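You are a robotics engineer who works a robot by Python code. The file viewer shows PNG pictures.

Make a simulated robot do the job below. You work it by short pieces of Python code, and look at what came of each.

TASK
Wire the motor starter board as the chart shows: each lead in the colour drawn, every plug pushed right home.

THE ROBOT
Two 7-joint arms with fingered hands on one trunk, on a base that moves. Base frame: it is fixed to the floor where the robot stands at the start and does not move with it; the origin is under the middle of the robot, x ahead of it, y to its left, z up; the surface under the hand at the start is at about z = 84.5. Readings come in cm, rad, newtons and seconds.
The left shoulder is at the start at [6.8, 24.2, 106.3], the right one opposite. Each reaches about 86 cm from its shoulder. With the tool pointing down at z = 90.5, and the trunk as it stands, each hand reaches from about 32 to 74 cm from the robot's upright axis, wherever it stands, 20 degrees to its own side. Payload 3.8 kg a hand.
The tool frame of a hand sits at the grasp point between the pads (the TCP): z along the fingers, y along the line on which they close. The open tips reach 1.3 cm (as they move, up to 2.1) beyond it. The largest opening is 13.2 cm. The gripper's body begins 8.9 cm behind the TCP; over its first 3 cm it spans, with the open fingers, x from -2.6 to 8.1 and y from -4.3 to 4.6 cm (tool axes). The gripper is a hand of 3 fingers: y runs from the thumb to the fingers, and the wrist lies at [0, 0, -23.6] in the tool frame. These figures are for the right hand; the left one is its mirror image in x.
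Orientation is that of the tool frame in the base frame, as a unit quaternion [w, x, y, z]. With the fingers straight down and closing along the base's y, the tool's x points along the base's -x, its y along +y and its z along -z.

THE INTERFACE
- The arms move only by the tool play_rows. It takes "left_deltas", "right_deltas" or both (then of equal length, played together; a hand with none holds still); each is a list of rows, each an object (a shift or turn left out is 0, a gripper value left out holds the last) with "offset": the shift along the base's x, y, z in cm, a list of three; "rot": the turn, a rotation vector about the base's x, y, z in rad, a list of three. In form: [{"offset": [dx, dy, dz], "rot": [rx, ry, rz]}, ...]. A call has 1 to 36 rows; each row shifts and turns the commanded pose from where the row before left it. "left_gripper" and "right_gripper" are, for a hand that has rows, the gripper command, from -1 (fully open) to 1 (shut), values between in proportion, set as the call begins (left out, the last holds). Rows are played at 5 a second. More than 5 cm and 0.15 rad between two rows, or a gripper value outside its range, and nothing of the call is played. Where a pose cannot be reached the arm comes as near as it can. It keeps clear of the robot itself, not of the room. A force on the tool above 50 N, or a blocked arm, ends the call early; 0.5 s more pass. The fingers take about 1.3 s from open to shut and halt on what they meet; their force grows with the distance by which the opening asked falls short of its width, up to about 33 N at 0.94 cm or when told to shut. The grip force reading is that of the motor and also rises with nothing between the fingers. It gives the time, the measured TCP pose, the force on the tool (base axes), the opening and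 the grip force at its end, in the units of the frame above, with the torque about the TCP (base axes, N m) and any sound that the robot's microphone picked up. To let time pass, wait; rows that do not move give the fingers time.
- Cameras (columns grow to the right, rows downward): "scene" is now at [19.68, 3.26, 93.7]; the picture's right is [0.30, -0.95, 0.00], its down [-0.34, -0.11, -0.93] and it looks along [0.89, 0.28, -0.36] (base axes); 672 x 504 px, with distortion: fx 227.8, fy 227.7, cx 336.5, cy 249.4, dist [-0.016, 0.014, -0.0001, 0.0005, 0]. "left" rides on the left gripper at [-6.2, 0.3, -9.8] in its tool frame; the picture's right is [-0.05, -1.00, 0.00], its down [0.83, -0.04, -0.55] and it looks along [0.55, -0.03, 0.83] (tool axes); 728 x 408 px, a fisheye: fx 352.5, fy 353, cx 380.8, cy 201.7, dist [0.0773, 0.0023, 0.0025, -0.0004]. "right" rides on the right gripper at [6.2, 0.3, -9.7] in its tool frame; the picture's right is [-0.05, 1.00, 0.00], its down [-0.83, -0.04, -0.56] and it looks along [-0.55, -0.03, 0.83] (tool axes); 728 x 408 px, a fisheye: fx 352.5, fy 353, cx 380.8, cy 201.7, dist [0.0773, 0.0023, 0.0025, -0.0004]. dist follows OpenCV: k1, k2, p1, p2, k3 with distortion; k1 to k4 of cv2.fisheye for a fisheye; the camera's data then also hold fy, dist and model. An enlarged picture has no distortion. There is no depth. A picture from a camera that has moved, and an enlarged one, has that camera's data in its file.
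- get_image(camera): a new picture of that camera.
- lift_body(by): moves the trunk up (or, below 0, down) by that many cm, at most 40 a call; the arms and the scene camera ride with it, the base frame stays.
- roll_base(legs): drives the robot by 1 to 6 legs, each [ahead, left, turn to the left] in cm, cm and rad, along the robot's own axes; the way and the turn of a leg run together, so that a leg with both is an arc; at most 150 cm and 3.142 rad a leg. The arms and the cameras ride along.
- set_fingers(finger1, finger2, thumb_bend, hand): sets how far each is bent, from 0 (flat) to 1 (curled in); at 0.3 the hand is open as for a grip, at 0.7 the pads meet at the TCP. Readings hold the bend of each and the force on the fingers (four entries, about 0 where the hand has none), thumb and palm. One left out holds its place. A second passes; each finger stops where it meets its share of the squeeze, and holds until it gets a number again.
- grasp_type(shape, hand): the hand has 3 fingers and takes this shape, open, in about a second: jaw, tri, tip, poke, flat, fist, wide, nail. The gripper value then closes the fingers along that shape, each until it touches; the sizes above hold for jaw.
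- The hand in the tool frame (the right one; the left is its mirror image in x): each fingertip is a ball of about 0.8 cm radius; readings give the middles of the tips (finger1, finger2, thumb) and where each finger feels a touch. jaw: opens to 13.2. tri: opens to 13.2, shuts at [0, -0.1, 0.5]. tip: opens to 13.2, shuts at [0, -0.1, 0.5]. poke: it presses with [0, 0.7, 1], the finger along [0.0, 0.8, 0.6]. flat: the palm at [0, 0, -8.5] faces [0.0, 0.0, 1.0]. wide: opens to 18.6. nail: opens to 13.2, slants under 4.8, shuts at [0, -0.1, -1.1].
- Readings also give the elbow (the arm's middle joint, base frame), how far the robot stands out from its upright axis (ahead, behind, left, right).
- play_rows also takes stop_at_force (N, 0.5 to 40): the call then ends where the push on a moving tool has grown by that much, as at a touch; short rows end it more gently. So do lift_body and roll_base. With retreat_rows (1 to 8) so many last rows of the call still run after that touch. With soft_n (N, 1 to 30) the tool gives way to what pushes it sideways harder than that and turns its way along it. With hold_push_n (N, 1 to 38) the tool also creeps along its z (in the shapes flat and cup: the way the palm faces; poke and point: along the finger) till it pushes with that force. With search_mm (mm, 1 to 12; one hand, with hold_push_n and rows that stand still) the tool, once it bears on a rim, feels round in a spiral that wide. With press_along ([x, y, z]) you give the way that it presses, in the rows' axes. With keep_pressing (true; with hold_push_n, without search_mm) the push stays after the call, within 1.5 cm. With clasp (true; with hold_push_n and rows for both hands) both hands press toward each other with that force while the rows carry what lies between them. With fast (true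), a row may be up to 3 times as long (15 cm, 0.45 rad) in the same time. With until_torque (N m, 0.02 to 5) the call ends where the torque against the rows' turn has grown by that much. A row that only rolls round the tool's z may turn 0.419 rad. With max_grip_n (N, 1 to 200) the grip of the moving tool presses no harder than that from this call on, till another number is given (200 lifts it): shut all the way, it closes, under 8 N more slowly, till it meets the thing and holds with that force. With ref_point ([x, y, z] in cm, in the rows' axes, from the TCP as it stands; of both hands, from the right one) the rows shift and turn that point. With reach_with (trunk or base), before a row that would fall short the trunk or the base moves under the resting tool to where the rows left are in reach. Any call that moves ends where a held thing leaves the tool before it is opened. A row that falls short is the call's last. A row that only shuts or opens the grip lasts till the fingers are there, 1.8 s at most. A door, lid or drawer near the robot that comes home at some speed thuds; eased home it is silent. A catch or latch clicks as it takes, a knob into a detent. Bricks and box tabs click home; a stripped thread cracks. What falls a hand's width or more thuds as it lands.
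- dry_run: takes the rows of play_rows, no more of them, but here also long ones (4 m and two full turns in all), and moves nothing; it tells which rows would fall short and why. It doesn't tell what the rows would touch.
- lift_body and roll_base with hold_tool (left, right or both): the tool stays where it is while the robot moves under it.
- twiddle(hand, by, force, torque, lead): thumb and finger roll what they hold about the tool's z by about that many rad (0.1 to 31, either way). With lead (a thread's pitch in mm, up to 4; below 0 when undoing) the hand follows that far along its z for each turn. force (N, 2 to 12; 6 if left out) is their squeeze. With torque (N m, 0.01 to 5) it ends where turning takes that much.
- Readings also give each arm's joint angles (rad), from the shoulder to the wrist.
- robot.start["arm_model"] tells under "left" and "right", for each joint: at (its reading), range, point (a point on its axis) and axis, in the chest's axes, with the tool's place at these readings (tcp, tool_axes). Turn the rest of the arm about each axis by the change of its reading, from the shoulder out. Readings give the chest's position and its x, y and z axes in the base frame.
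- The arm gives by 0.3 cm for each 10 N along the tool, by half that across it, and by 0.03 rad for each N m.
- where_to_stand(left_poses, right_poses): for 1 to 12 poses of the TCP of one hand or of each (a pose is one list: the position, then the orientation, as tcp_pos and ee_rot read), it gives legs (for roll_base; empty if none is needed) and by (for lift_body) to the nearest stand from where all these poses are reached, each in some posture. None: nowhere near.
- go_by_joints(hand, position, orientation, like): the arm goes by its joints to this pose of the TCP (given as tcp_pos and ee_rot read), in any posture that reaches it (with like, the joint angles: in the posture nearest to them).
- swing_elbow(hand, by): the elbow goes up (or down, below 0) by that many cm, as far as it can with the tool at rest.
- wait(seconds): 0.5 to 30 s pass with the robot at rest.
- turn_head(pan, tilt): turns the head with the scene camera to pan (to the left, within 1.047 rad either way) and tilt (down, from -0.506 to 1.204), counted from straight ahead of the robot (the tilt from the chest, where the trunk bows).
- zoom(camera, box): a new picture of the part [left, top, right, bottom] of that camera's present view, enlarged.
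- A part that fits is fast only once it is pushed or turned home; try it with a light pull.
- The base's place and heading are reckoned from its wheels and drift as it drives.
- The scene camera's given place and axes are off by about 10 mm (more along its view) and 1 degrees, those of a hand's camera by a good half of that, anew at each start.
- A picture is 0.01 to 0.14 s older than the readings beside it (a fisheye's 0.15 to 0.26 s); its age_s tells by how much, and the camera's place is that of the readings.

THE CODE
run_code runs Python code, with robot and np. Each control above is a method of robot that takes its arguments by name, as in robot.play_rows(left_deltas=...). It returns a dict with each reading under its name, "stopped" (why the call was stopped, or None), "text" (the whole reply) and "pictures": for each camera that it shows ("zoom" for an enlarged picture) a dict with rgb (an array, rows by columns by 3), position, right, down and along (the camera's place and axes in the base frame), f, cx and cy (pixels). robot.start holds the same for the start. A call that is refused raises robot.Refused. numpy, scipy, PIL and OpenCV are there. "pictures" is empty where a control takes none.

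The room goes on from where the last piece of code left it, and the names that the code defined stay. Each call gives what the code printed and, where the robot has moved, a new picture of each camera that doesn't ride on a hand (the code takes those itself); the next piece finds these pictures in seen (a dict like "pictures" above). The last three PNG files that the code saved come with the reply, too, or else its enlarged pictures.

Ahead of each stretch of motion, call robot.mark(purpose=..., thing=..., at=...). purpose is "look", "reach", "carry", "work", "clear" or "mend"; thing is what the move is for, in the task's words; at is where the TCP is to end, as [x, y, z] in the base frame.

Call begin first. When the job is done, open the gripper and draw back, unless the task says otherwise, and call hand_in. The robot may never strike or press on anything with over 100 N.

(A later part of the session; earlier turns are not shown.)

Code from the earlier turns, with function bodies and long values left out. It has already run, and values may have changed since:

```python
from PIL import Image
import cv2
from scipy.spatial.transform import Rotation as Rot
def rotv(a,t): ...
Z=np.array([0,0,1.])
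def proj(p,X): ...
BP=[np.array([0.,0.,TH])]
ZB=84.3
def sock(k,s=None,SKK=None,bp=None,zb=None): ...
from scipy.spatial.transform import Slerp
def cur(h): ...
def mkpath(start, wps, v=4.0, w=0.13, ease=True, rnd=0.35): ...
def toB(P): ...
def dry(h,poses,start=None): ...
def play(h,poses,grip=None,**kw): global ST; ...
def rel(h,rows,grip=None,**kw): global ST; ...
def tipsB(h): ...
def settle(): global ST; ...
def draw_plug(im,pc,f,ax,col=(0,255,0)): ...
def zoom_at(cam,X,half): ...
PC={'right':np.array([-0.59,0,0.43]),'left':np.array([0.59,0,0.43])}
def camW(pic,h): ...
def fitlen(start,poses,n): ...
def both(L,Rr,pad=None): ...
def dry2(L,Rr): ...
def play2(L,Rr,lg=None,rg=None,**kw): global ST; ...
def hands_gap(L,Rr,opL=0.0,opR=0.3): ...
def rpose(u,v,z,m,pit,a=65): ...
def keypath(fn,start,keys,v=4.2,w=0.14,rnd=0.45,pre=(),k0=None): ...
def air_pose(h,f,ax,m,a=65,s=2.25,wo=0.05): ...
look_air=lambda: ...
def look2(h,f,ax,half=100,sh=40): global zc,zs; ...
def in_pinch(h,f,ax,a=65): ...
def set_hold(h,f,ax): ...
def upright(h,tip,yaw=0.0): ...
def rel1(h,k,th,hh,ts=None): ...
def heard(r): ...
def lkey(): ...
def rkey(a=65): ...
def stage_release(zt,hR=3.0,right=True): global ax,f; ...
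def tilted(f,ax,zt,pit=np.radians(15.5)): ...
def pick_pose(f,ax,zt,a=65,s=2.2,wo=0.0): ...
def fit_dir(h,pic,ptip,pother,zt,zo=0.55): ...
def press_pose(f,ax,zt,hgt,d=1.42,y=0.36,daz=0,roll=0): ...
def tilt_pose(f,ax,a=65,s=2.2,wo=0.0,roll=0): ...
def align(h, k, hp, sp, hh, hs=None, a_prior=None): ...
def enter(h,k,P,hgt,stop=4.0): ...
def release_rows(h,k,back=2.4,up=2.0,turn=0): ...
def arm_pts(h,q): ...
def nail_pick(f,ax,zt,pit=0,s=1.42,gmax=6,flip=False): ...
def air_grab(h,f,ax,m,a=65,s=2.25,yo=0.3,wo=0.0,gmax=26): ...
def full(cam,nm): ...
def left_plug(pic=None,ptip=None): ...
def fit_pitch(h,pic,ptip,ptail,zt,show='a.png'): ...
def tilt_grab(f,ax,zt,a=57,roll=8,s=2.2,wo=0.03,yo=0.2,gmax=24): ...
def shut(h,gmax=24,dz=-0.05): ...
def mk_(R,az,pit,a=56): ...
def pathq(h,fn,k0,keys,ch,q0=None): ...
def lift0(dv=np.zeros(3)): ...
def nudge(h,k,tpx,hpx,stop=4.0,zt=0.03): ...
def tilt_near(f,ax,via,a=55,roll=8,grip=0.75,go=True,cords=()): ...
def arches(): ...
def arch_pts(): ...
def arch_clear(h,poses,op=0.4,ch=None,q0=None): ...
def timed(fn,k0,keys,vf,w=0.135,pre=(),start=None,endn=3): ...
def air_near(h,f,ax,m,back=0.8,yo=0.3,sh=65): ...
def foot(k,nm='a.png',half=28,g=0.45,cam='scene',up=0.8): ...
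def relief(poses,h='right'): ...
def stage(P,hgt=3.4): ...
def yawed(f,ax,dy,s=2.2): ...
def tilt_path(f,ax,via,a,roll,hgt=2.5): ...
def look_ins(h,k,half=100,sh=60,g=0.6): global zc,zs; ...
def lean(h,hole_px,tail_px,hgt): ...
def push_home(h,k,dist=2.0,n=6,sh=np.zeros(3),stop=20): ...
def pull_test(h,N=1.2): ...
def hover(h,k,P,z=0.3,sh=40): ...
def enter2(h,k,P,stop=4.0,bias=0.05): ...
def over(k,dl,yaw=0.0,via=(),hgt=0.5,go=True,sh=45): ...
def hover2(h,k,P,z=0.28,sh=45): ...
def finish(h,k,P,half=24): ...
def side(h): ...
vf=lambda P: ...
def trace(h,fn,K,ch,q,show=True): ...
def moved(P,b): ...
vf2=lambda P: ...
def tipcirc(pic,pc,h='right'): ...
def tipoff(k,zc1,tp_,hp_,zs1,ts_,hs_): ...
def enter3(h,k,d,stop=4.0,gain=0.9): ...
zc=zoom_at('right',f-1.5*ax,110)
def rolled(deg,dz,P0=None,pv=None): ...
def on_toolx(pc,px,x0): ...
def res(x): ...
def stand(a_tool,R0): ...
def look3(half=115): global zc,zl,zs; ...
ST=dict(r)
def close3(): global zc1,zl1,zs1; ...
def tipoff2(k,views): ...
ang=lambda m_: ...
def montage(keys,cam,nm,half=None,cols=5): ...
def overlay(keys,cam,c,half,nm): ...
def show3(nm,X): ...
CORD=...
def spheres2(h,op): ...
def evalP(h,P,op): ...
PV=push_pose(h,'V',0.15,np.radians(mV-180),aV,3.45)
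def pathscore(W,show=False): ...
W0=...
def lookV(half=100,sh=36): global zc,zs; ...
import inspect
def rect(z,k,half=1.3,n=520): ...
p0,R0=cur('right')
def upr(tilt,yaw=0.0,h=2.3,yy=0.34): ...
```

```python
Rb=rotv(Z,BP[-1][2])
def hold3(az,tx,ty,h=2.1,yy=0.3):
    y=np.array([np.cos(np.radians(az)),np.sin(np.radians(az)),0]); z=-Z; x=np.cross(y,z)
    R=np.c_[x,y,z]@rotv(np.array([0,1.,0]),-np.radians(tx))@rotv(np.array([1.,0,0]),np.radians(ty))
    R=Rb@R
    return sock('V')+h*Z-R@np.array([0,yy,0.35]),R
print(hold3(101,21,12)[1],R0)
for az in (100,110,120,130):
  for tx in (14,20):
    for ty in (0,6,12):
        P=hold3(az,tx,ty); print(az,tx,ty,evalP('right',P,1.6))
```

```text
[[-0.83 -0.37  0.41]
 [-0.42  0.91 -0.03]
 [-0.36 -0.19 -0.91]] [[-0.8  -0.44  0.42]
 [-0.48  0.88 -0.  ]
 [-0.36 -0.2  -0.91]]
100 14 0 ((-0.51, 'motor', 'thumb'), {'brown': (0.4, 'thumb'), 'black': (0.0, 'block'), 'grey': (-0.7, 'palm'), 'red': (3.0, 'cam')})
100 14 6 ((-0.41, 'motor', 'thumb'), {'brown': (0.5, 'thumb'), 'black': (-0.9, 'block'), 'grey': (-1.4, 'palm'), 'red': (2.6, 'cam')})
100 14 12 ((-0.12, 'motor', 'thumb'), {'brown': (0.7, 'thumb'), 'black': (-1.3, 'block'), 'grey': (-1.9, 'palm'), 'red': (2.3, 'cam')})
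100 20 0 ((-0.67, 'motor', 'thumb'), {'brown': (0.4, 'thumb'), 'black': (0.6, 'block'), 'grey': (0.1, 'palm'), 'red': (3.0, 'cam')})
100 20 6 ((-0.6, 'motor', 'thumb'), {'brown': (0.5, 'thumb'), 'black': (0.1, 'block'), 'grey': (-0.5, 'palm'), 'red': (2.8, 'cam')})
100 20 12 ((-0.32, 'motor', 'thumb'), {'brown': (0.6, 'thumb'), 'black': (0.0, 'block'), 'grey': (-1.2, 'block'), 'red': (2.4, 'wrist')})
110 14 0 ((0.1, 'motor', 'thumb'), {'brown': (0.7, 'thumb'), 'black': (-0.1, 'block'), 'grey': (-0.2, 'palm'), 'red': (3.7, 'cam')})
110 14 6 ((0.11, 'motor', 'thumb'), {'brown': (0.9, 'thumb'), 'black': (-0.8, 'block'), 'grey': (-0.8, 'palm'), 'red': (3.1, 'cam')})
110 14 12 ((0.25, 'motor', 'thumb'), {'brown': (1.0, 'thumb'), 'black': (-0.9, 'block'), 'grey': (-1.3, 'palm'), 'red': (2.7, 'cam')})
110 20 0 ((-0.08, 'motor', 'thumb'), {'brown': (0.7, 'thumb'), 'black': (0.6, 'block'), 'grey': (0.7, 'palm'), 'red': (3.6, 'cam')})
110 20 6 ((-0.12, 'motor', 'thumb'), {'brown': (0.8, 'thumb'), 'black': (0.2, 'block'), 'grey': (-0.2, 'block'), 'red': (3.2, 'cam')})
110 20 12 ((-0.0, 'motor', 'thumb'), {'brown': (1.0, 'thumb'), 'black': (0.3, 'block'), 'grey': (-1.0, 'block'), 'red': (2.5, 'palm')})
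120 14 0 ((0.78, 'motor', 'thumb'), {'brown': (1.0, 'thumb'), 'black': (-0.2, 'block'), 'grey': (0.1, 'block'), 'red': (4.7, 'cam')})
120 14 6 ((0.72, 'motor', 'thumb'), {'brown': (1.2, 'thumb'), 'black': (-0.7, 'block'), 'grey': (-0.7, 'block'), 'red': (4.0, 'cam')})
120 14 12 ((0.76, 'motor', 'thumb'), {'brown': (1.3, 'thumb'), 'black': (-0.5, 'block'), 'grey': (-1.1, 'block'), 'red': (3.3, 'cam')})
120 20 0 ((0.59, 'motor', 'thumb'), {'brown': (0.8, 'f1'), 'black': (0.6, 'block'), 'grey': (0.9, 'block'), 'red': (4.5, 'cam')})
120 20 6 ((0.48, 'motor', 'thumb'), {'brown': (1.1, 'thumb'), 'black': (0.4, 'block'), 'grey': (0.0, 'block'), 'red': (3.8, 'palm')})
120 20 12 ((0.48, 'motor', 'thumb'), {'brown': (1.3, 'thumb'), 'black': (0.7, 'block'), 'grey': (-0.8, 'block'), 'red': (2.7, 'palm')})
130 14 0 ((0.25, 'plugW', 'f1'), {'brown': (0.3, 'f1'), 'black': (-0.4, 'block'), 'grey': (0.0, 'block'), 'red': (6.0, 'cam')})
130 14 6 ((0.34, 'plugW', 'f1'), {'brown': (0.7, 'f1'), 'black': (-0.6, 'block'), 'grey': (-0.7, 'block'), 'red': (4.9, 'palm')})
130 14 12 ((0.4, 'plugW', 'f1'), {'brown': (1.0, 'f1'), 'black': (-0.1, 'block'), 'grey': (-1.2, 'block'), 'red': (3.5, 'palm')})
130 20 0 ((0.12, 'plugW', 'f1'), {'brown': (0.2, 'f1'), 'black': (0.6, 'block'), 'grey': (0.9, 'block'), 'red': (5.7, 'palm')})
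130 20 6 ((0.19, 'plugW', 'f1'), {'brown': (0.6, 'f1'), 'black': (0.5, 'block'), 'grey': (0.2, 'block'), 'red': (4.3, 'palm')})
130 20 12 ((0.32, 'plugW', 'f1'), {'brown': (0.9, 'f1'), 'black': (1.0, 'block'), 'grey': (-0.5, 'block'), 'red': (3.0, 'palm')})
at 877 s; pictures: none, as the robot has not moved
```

```python
P3=hold3(120,17,2,h=2.2)
print(evalP('right',P3,1.6),P3[0],toB(P3[0]))
robot.mark(purpose='mend',thing='black plug in socket V: take a new hold on its body',at=list(map(float,P3[0])))
p0,R0=cur('right')
d=sock('V')+3.6*Z-(p0+R0@np.array([0,0.3,0.35])); print(d)
d[2]=0.1
r=rel('right',[d*0.3,d*0.4,d*0.3],grip=0.76)
print(ST['right_fingertips'],tipsB('right'))
zV2=zoom_at('right',sock('V'),45); zW2=zoom_at('right',sock('W'),45)
Image.fromarray(np.hstack([rect(zV2,'V'),rect(zW2,'W')])).save('c.png')
overlay(['W','V','U'],'scene',sock('V')+2*Z,30,'a.png')
overlay(['V'],'right',sock('V')+2.5*Z,80,'b.png')
```

```text
((0.65, 'motor', 'thumb'), {'brown': (1.1, 'f1'), 'black': (0.0, 'block'), 'grey': (0.2, 'block'), 'red': (4.3, 'cam')}) [54.53  2.59 87.04] [[ 53.05 -11.8   87.04]]
[-0.11  0.28  0.37]
stopped: None t 879.6 posB [ 52.67 -11.76  88.09] F [-0.8, -0.7, -0.5] w 1.55 ff 0.0 fF [0.1, 0.0, 0.1, 0.0, 0.0, 0.1]
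[[1.12, 1.58, 0.61], [-1.18, 1.64, 0.48], [0.05, -1.7, 0.38]] [[ 51.62 -10.59  86.8 ]
 [ 53.62  -9.95  87.75]
 [ 53.08 -13.45  88.08]]
V elev 47.42786113117234
W elev 61.822013469769104
at 880 s; pictures: scene, c.png, a.png, b.png
```

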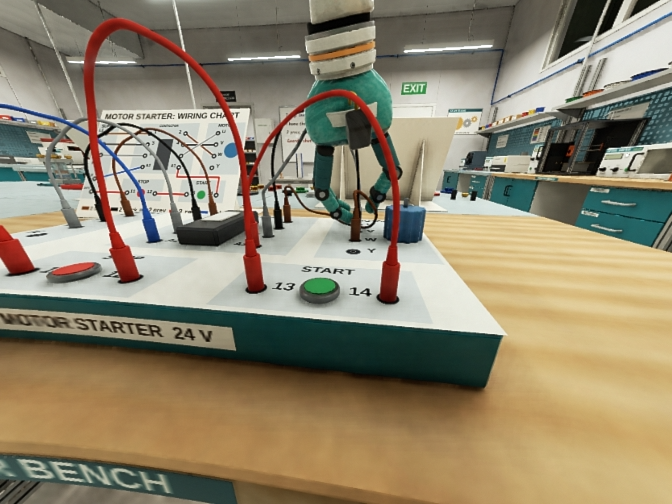

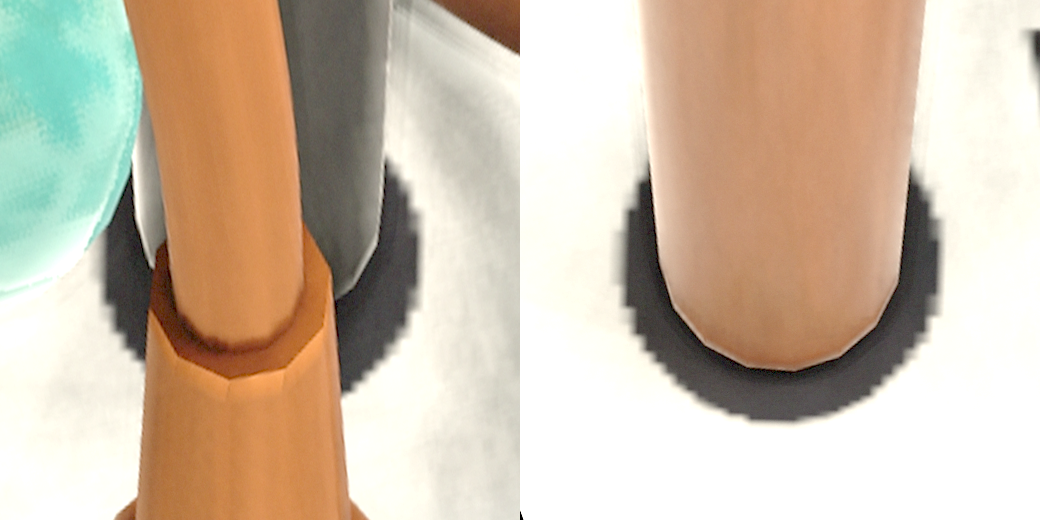

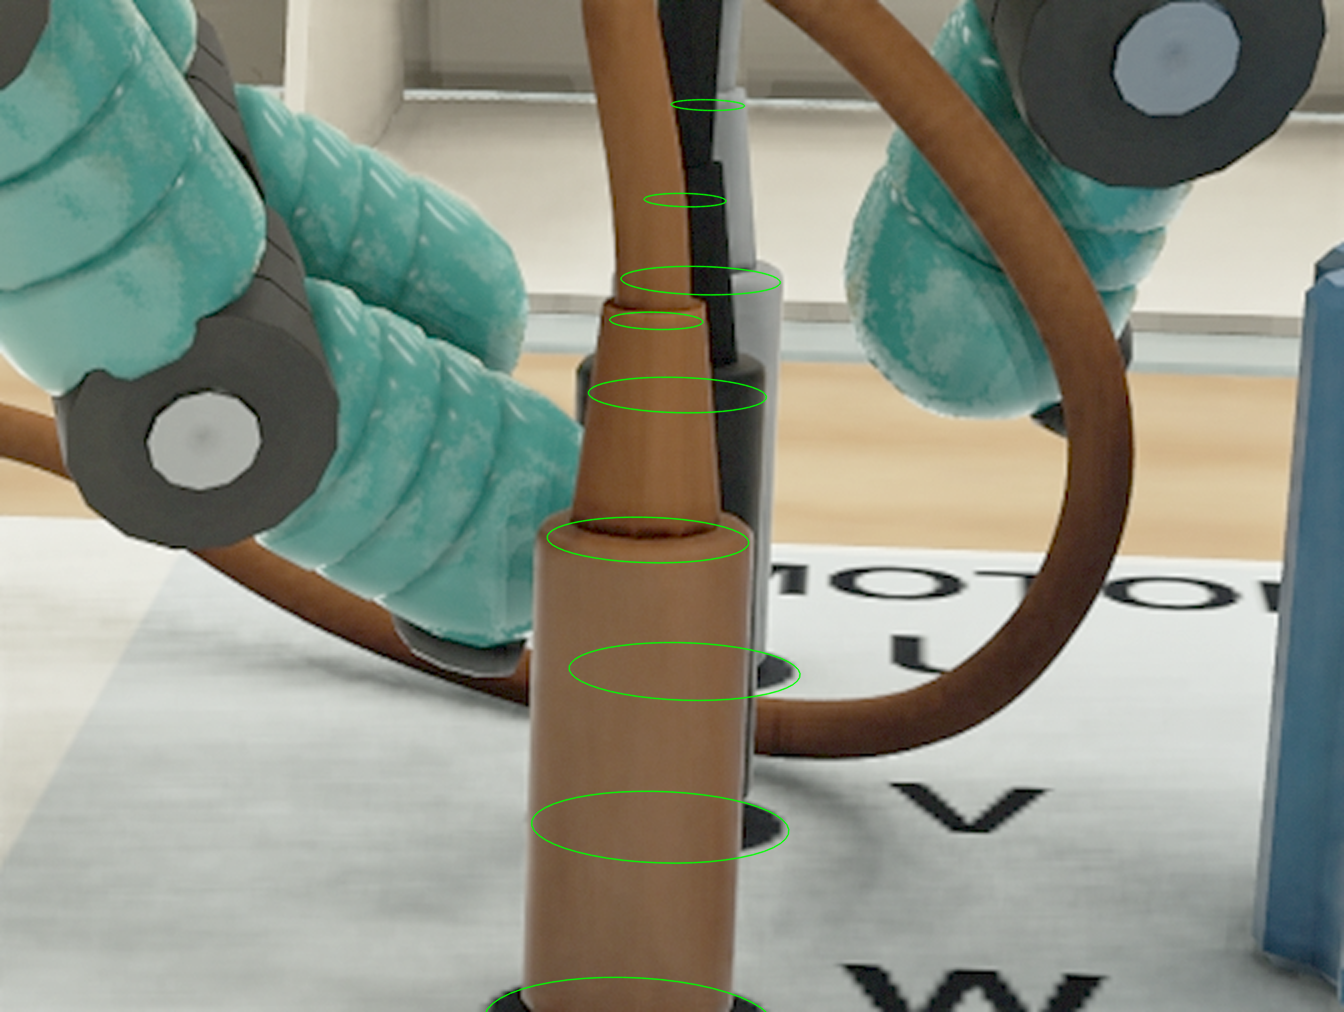

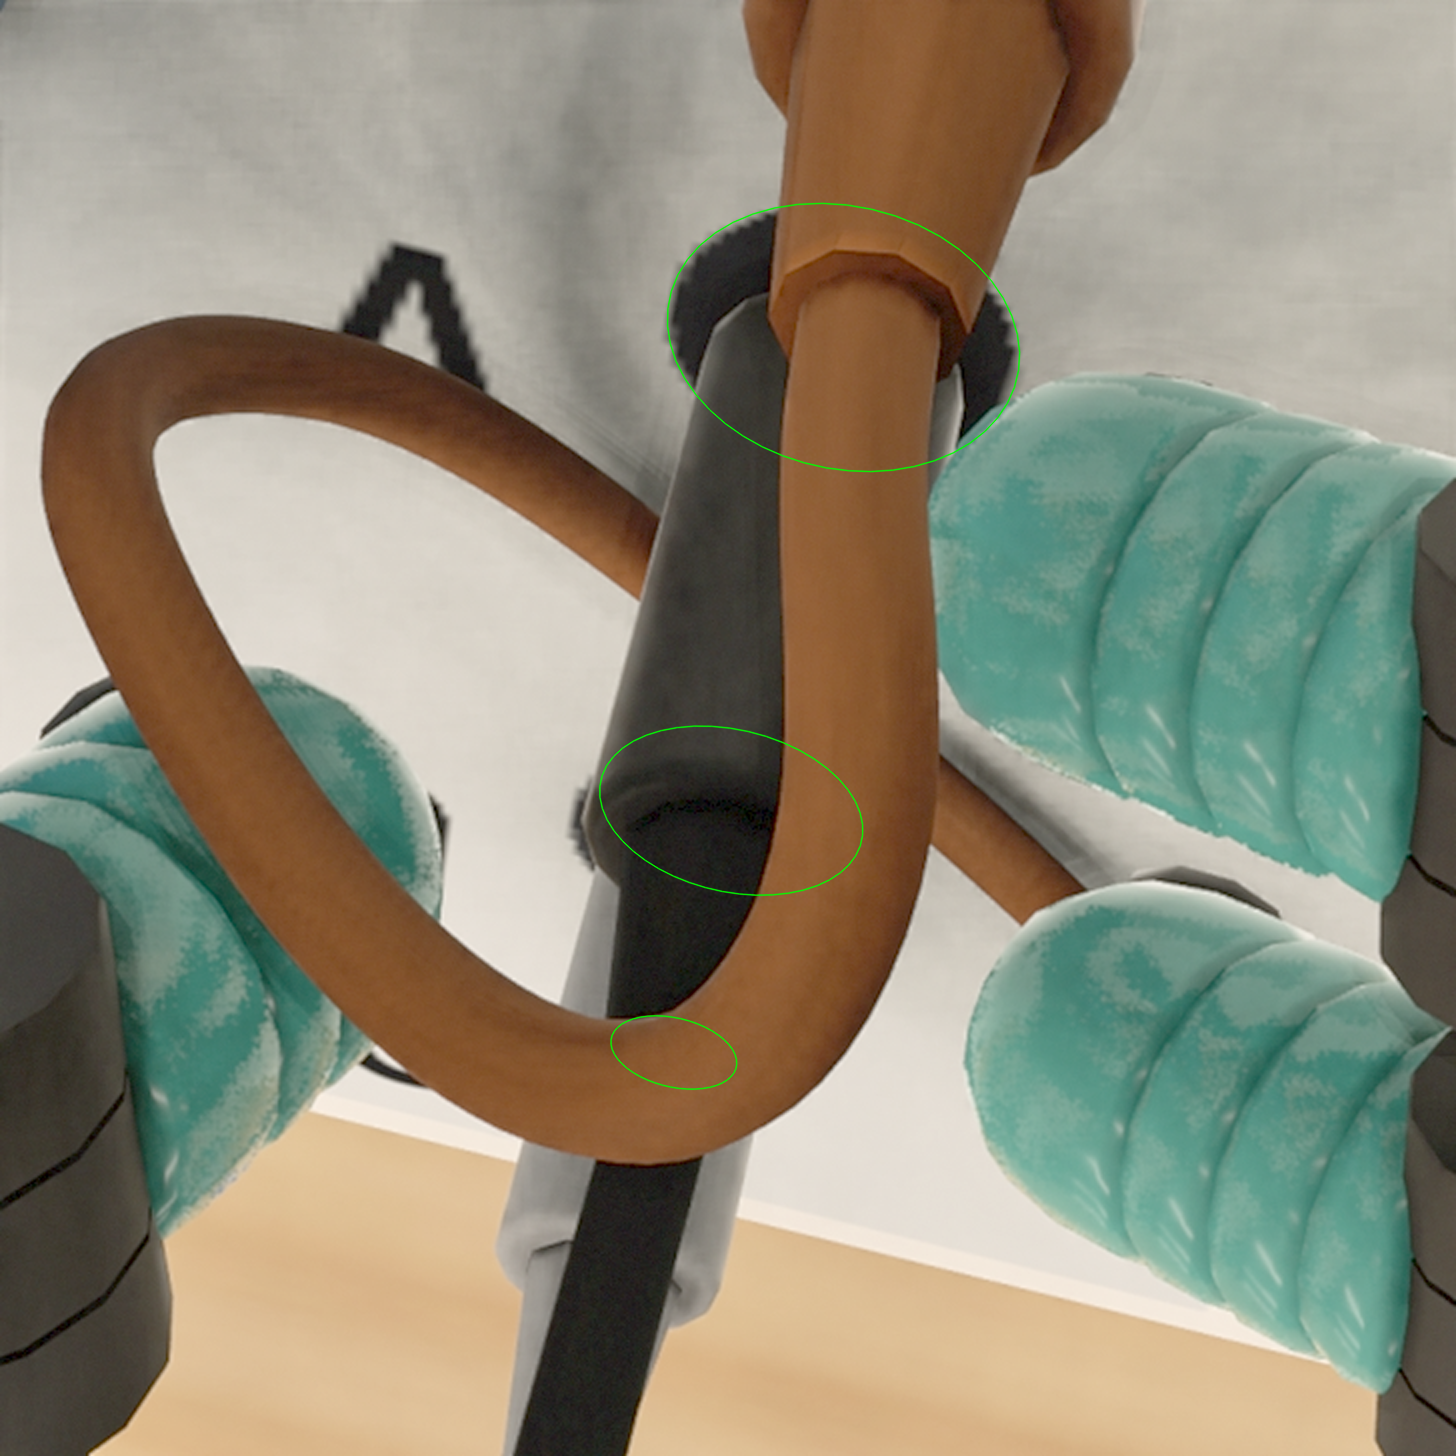

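```python
p0,R0=cur('right'); c=np.array([0,0.3,0.35]); c0=p0+R0@c; c1=P3[0]+P3[1]@c
sl=Slerp([0,1],Rot.from_matrix([R0,P3[1]]))
poses=[]
for t in (0.12,0.32,0.55,0.76,0.92,1.0):
    R=sl(t).as_matrix(); cc=c0+(c1-c0)*np.array([min(1,1.6*t),min(1,1.6*t),t]); poses.append((cc-R@c,R))
for P in poses: print(evalP('right',P,1.6))
print(dry('right',poses))
r=play('right',poses)
print(ST['right_fingertips'],tipsB('right'),ST['right_finger forces'])
z=zoom_at('right',sock('V')+2.2*Z,90); pc=camW(z,'right'); im=tipcirc(z,pc); im=draw_plug(im,pc,sock('V')+0.14*Z,-Z); Image.fromarray(im).save('b.png')
overlay(['W','V','U'],'scene',sock('V')+2*Z,36,'a.png')
```

```text
((0.28, 'motor', 'thumb'), {'brown': (1.3, 'thumb'), 'black': (0.9, 'block'), 'grey': (-0.7, 'palm'), 'red': (2.1, 'cam')})
((0.38, 'motor', 'thumb'), {'brown': (1.3, 'thumb'), 'black': (0.6, 'block'), 'grey': (-0.5, 'palm'), 'red': (2.4, 'cam')})
((0.35, 'motor', 'thumb'), {'brown': (1.4, 'thumb'), 'black': (0.3, 'block'), 'grey': (-0.2, 'palm'), 'red': (3.0, 'cam')})
((0.43, 'motor', 'thumb'), {'brown': (1.3, 'thumb'), 'black': (0.2, 'block'), 'grey': (0.1, 'palm'), 'red': (3.6, 'cam')})
((0.56, 'motor', 'thumb'), {'brown': (1.2, 'thumb'), 'black': (0.1, 'block'), 'grey': (0.2, 'block'), 'red': (4.1, 'cam')})
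((0.65, 'motor', 'thumb'), {'brown': (1.1, 'f1'), 'black': (0.0, 'block'), 'grey': (0.2, 'block'), 'red': (4.3, 'cam')})
every row is in reach
right fingertips at the last pose, as now bent (base frame): [[52.7, 3.2, 86.0], [54.2, 4.9, 86.8], [55.8, 1.7, 86.7]]
stopped: None t 881.2 err [ 0.04  0.26 -0.04] 0.007 F [-0.3, -0.4, -0.1] w 1.51 q [ 2.31  0.5  -1.65  1.52  1.66 -1.09 -0.8 ] elbow [ 32.74 -41.85 116.7 ]
[[1.12, 1.58, 0.61], [-1.23, 1.63, 0.49], [0.05, -1.7, 0.38]] [[ 51.61 -10.66  86.05]
 [ 53.5   -9.5   86.84]
 [ 54.06 -13.02  86.67]] [0.0, 0.1, 0.1, 0.0, 0.0, 0.0]
at 881 s; pictures: scene, b.png, a.png
```

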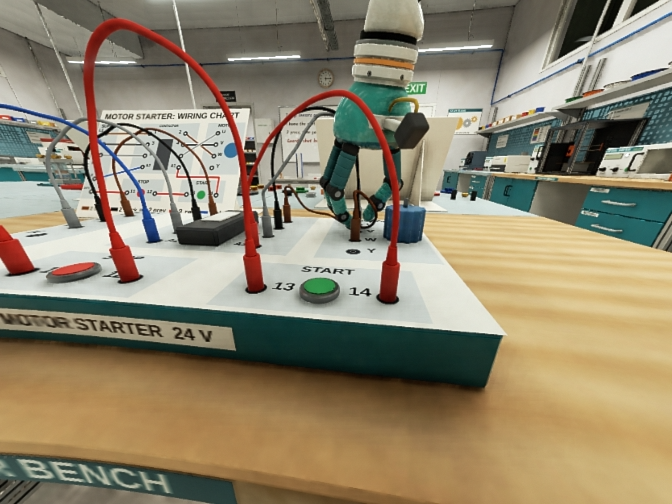

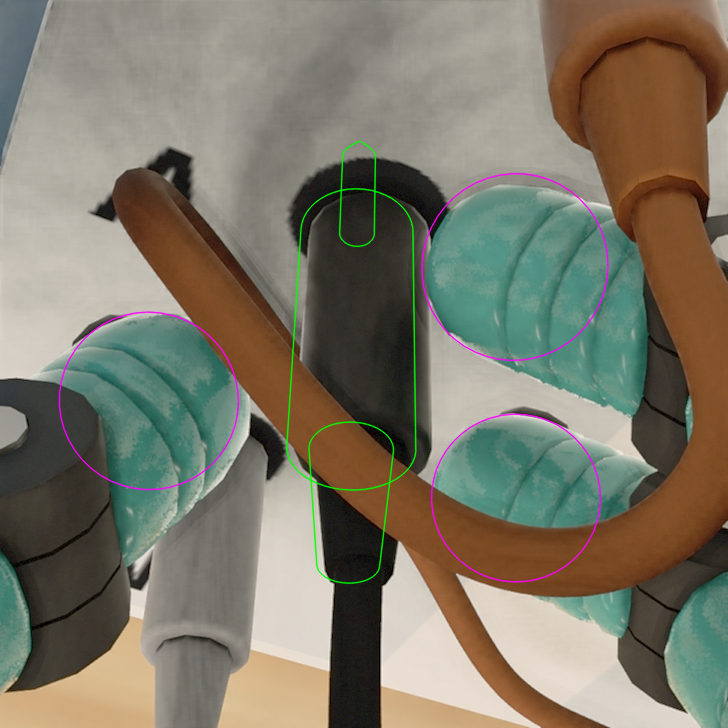

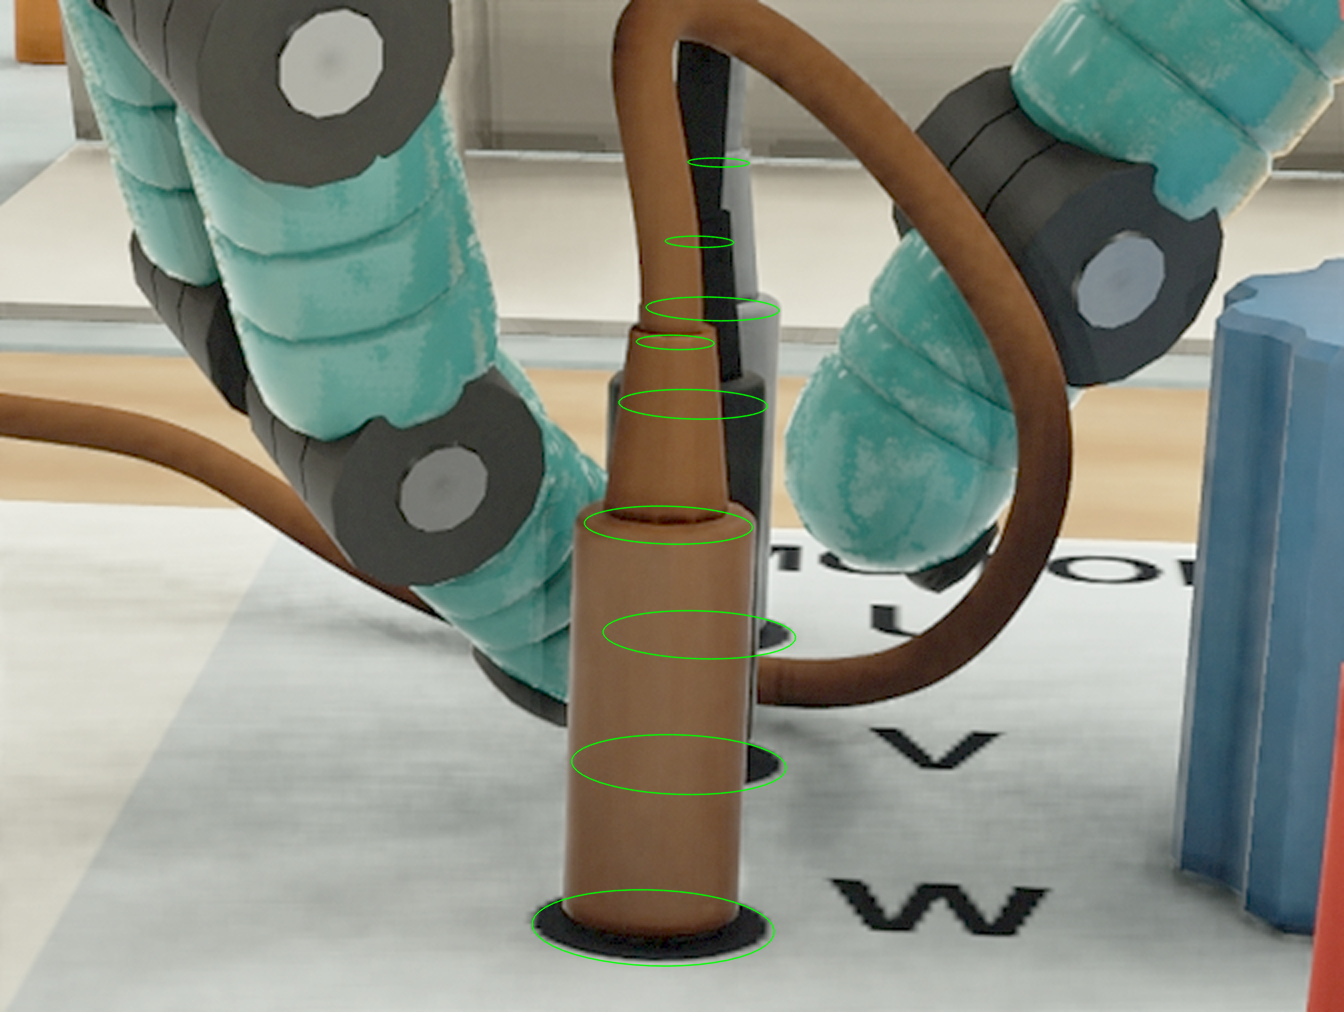

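```python
d=Rb@np.array([-0.235,-0.135,0.05])
r=rel('right',[d*0.6,d*0.4]+[np.zeros(3)]*4,grip=1.0,max_grip_n=18)
print(ST['right_fingertips'],tipsB('right'),ST['right_mean force'],ST.get('right_touch'),ST['right_torque'])
z=zoom_at('right',sock('V')+2.2*Z,90); pc=camW(z,'right'); im=tipcirc(z,pc); im=draw_plug(im,pc,sock('V')+0.14*Z,-Z); Image.fromarray(im).save('b.png')
overlay(['W','V','U'],'scene',sock('V')+2*Z,30,'a.png')
```

```text
stopped: None t 882.5 posB [ 52.83 -11.68  86.95] F [-1.4, 0.1, 0.6] w 0.08 ff 18.0 fF [11.2, 6.6, 0.1, 0.0, 15.2, 0.0]
[[1.27, 0.79, 0.6], [-1.18, 0.7, 0.54], [-0.02, -0.93, 0.41]] [[ 51.55 -11.53  85.99]
 [ 53.6  -10.44  86.76]
 [ 53.42 -12.43  86.59]] [-0.75, -0.1, 0.18] [[0.76, 0.7, 1.26], [-0.62, 0.54, 0.34], [0.01, -0.29, 0.42]] [0.05, 0.14, 0.0]
at 883 s; pictures: scene, b.png, a.png
```

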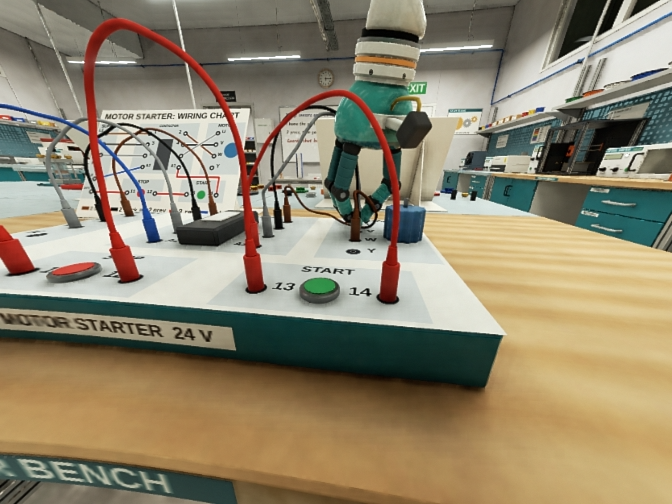

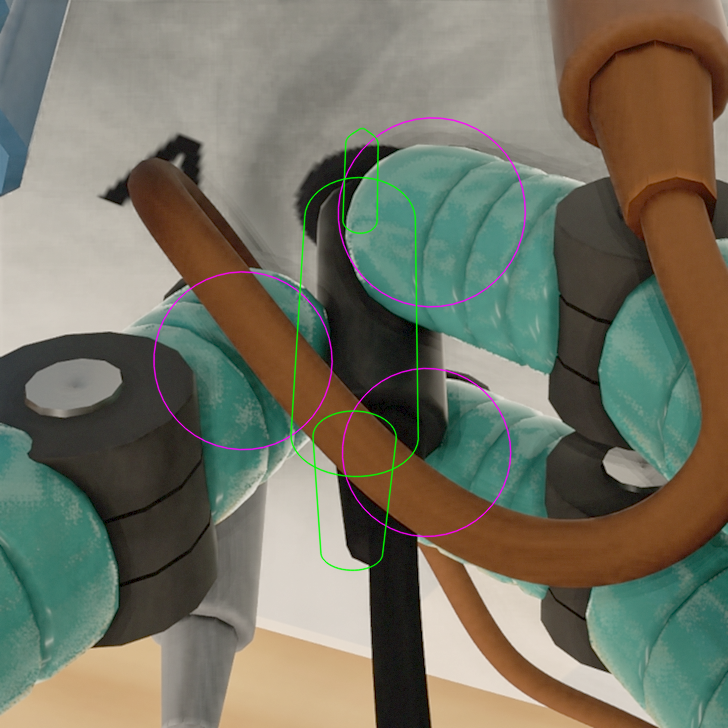

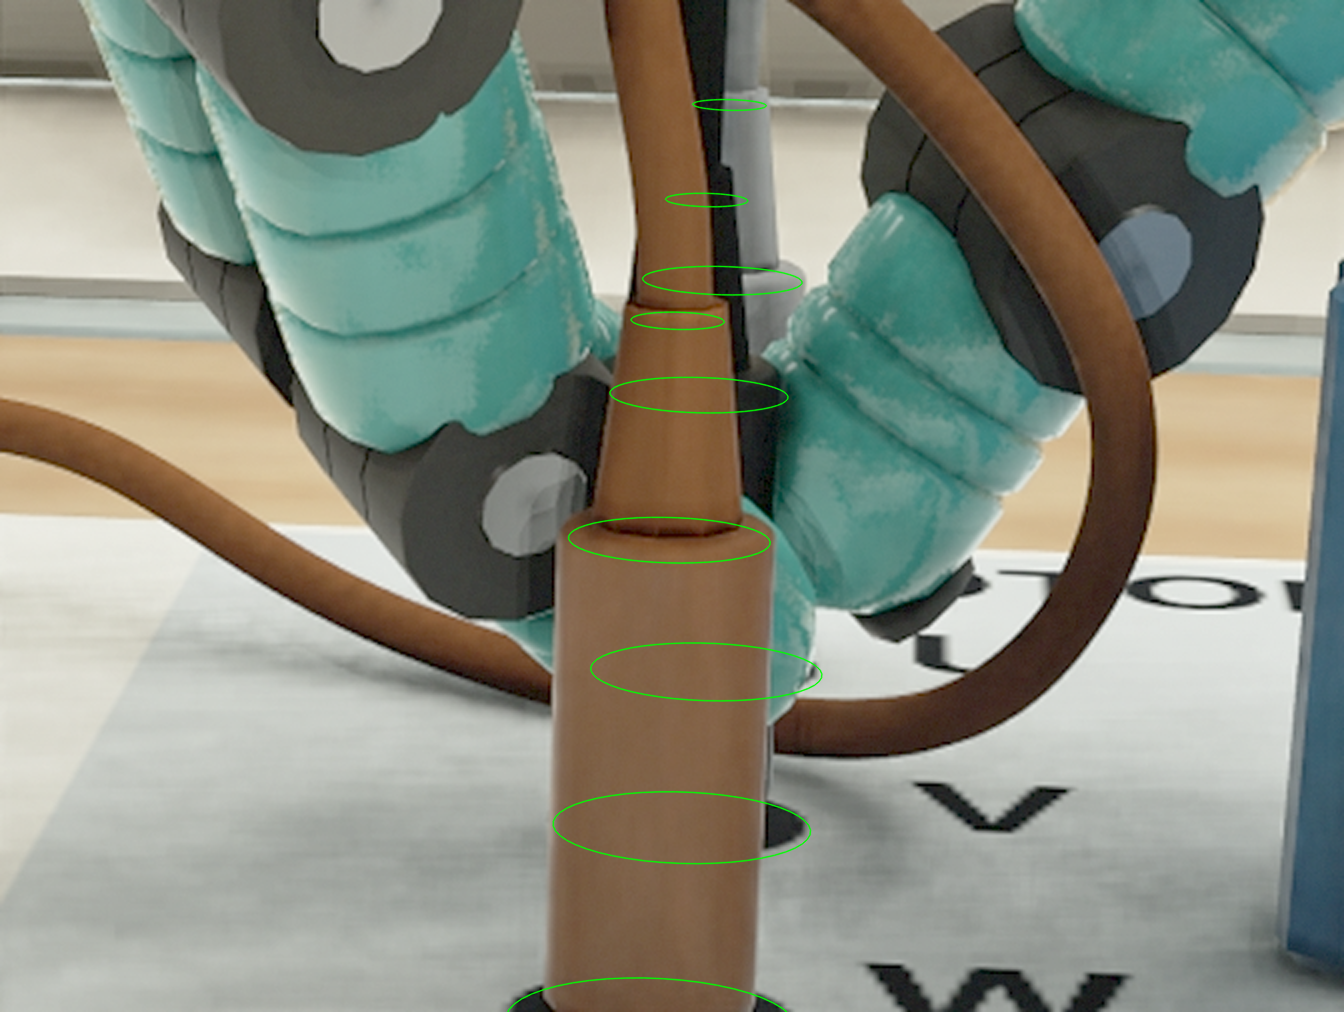

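```python
robot.mark(purpose='work',thing='black plug in socket V: press right home',at=list(map(float,cur('right')[0]-0.3*Z)))
z0=cur('right')[0][2]
r=rel('right',[np.zeros(3)]*8,hold_push_n=16,press_along=[0,0,-1])
print(heard(r),cur('right')[0][2]-z0,ST['right_fingertips'],tipsB('right'),ST.get('right_mean force'),ST.get('right_touch'))
print(r['text'].split('\n')[-3:])
z=zoom_at('right',sock('V')+2.2*Z,90); pc=camW(z,'right'); im=tipcirc(z,pc); im=draw_plug(im,pc,sock('V'),-Z); Image.fromarray(im).save('b.png')
overlay(['W','V','U'],'scene',sock('V')+2*Z,30,'a.png')
```

```text
stopped: None t 884.5 posB [ 52.93 -11.69  86.72] F [-3.6, -3.3, 16.6] w 0.16 ff 18.0 fF [16.9, 9.4, 0.0, 0.0, 21.0, 0.0]
[] -0.23000000000000398 [[1.19, 0.86, 0.56], [-1.3, 0.59, 0.45], [0.0, -0.85, 0.33]] [[ 51.66 -11.44  85.82]
 [ 53.83 -10.5   86.66]
 [ 53.43 -12.39  86.42]] [-3.32, -2.63, 12.61] [[0.67, 0.74, 1.26], [-0.68, 0.49, 0.22], [0.01, -0.25, 0.23]]
['chest position: [7.27, -11.34, 107.13]', 'chest axes: [[0.8913, 0.0307, -0.4523], [-0.0341, 0.9994, 0.0006], [0.4521, 0.0149, 0.8919]]', 'head pan, tilt: [0.353, 0.36]']
at 885 s; pictures: scene, b.png, a.png
```

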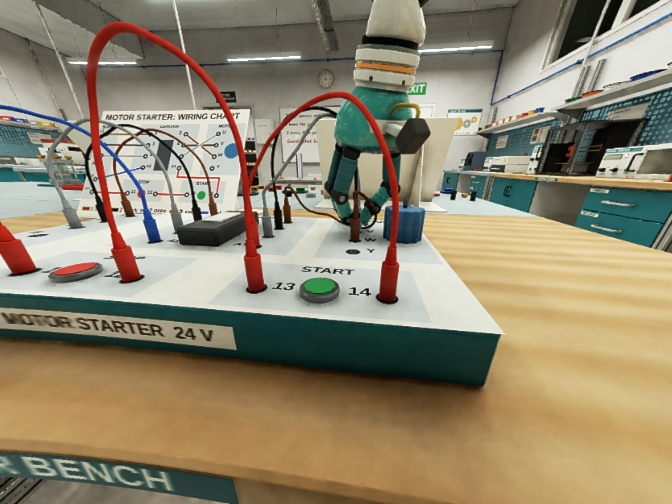

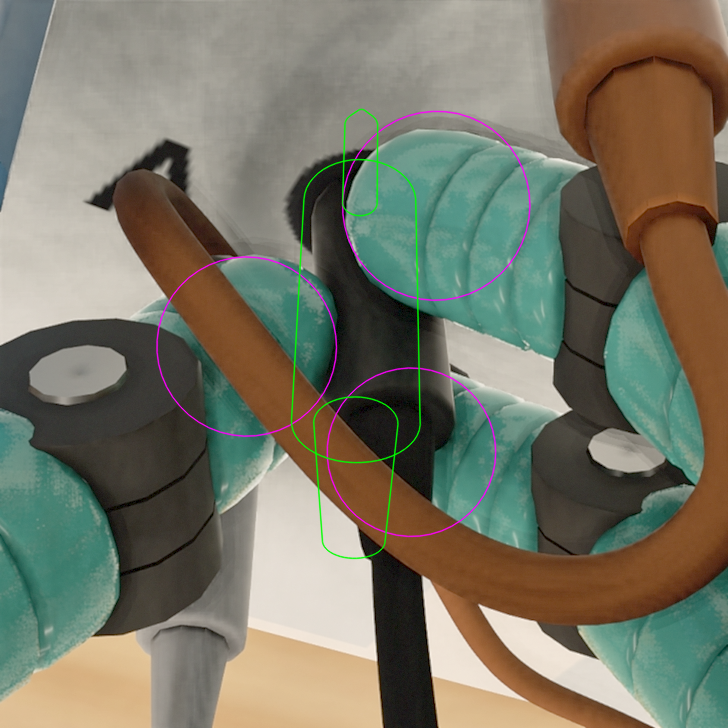

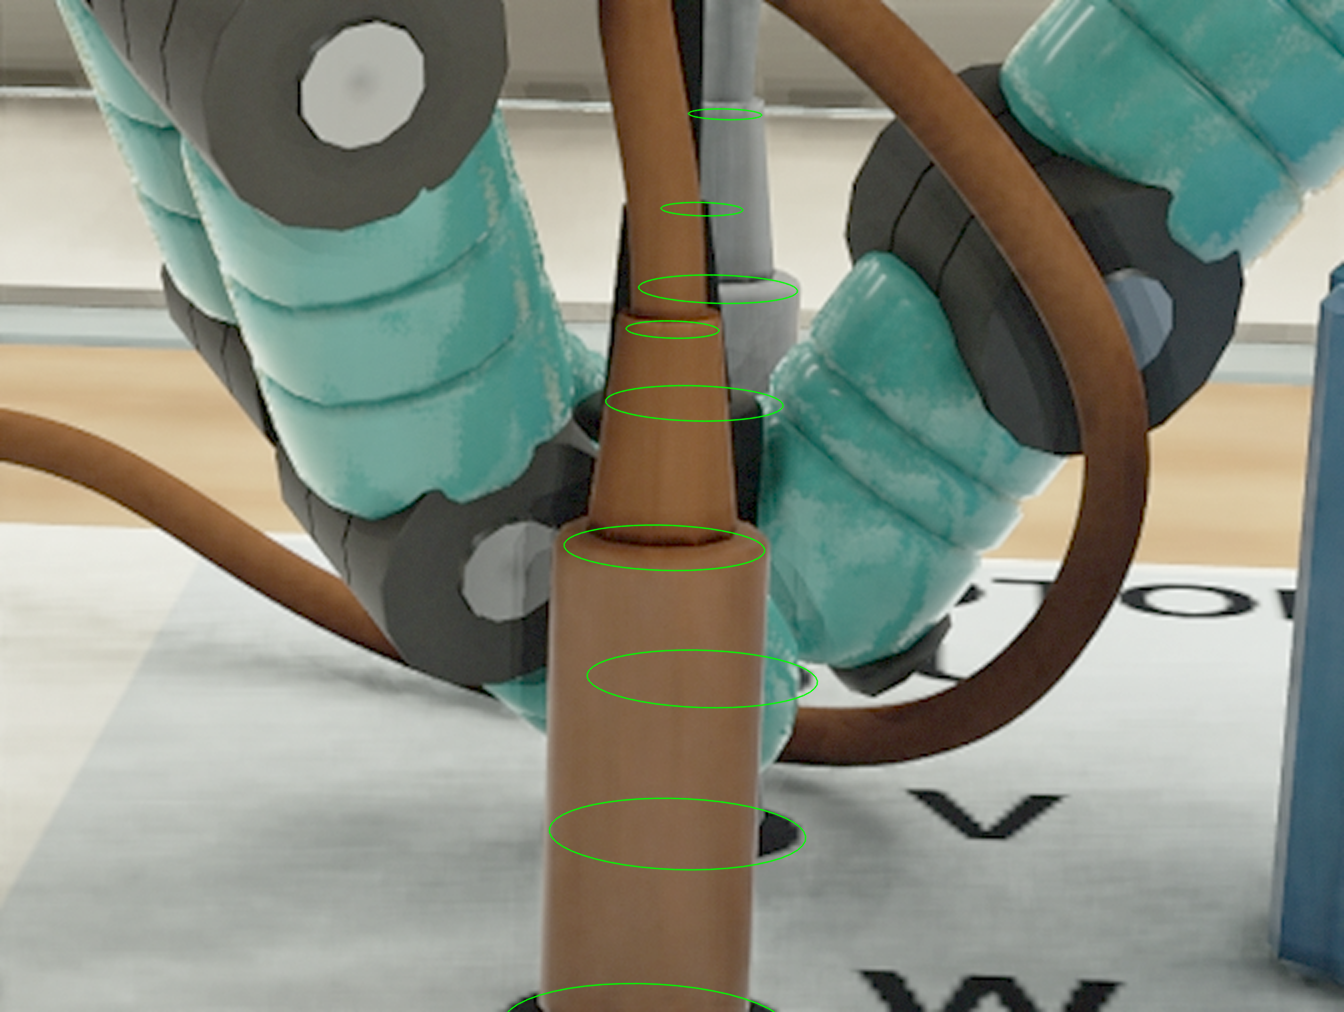

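```python
F=np.array(ST['right_ft_force']); d=np.array([F[0]/40,F[1]/40,F[2]/17])
robot.mark(purpose='clear',thing='black plug in socket V',at=list(map(float,cur('right')[0]+1.0*Z)))
r=rel('right',[d*[0.6,0.6,0.4],d*[0.4,0.4,0.3],d*[0,0,0.15],d*[0,0,0.15]+0.2*Z,0.4*Z,0.4*Z],grip=0.76)
print(heard(r),ST['right_fingertips'],tipsB('right'))
zV2=zoom_at('right',sock('V'),45); zW2=zoom_at('right',sock('W'),45)
Image.fromarray(np.hstack([rect(zV2,'V'),rect(zW2,'W')])).save('c.png')
overlay(['W','V','U'],'scene',sock('V')+2*Z,30,'a.png')
```

```text
stopped: None t 886.1 posB [ 52.69 -11.94  87.72] F [-0.3, -0.3, 0.0] w 1.52 ff 0.1 fF [0.1, 0.0, 0.0, 0.1, 0.0, 0.0]
[] [[1.22, 1.58, 0.61], [-1.24, 1.64, 0.48], [0.03, -1.69, 0.37]] [[ 51.05 -11.08  86.74]
 [ 53.03  -9.86  87.57]
 [ 53.6  -13.38  87.4 ]]
V elev 51.41632824325826
W elev 63.309523579548895
at 886 s; pictures: scene, c.png, a.png
```

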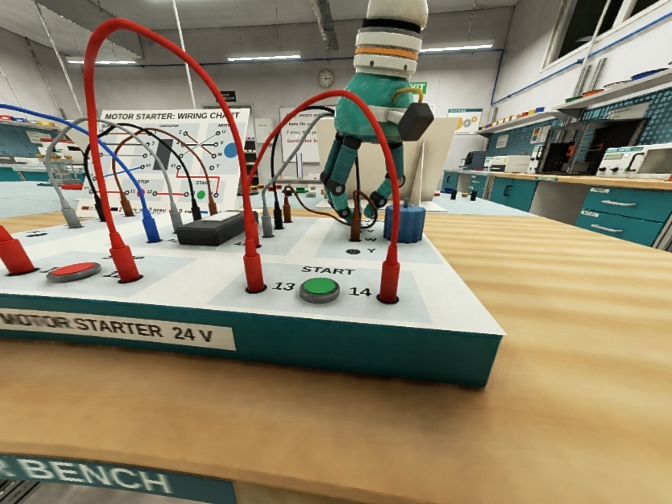

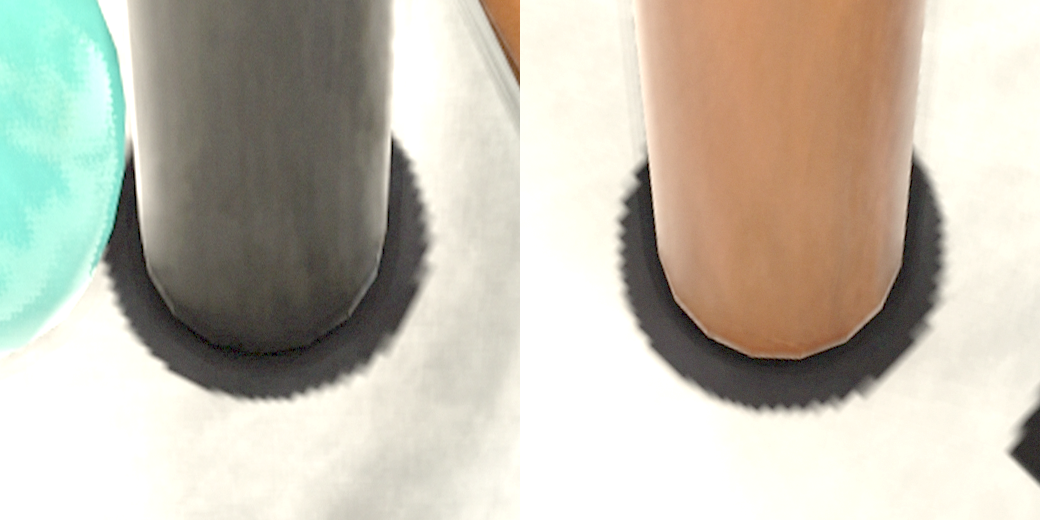

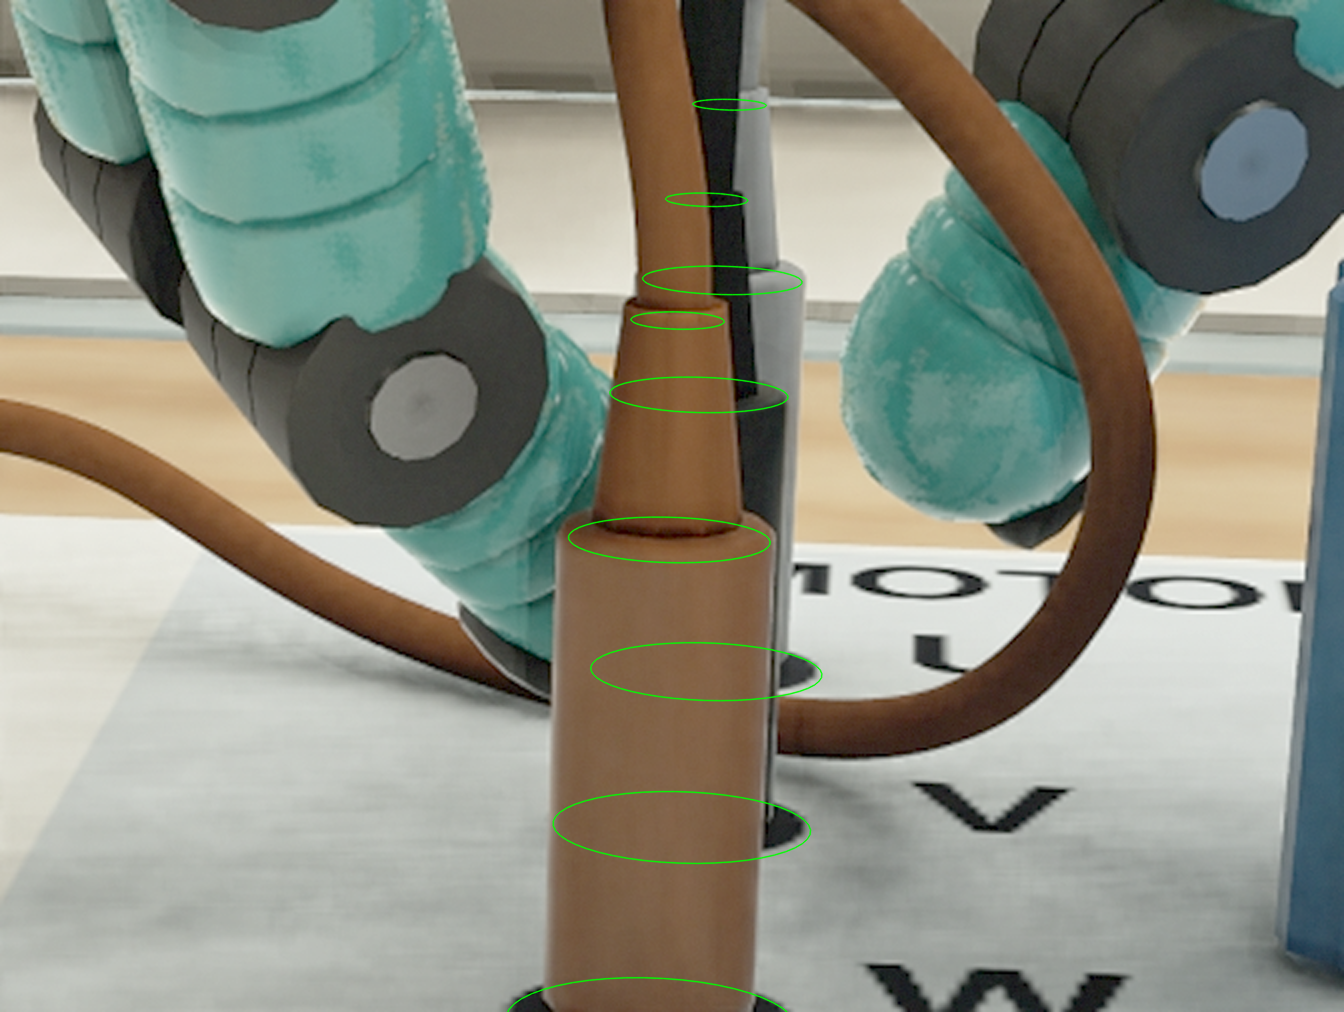

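```python
p0,R0=cur('right')
def outpath(W,fr):
    sl=Slerp([0,1],Rot.from_matrix([R0,PV[1]]))
    return [(PV[0]+Rb@w,sl(f_).as_matrix()) for w,f_ in zip(W,fr)]
def score(wps,op=1.6,show=False):
    ps=mkpath((p0,R0),wps,v=0.8,w=0.05,ease=False); hard=(9,); soft={}
    for i,P in enumerate(ps):
        h_,s_=evalP('right',P,op)
        if h_[0]<hard[0]: hard=h_+(i,)
        for k,v in s_.items():
            if k not in soft or v[0]<soft[k][0]: soft[k]=v+(i,)
    return hard,soft
Wr=W0[::-1]
for fr in ([0,0,0,0],[0.5,0.5,0.5,0.5],[1,1,1,1],[0.3,0.6,0.3,0]):
    print(fr,score(outpath(Wr,fr)))
print(Rb.T@(p0-PV[0]))
```

```text
[0, 0, 0, 0] ((0.95, 'plugW', 'f1', 0), {'brown': (0.9, 'f1', 0), 'black': (1.1, 'block', 0), 'grey': (-1.2, 'f2', 6), 'red': (3.6, 'f1', 9)})
[0.5, 0.5, 0.5, 0.5] ((1.01, 'motor', 'thumb', 0), {'brown': (1.0, 'f1', 0), 'black': (1.1, 'block', 0), 'grey': (-1.3, 'f2', 3), 'red': (2.2, 'cam', 6)})
[1, 1, 1, 1] ((0.88, 'motor', 'thumb', 0), {'brown': (1.0, 'f1', 0), 'black': (0.9, 'f2', 14), 'grey': (-0.9, 'f2', 4), 'red': (0.4, 'cam', 9)})
[0.3, 0.6, 0.3, 0] ((1.01, 'plugW', 'f1', 0), {'brown': (0.9, 'f1', 0), 'black': (1.1, 'block', 0), 'grey': (-1.2, 'f2', 3), 'red': (2.1, 'cam', 8)})
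[ 0.34 -0.33 -0.56]
at 886 s; pictures: none, as the robot has not moved
```

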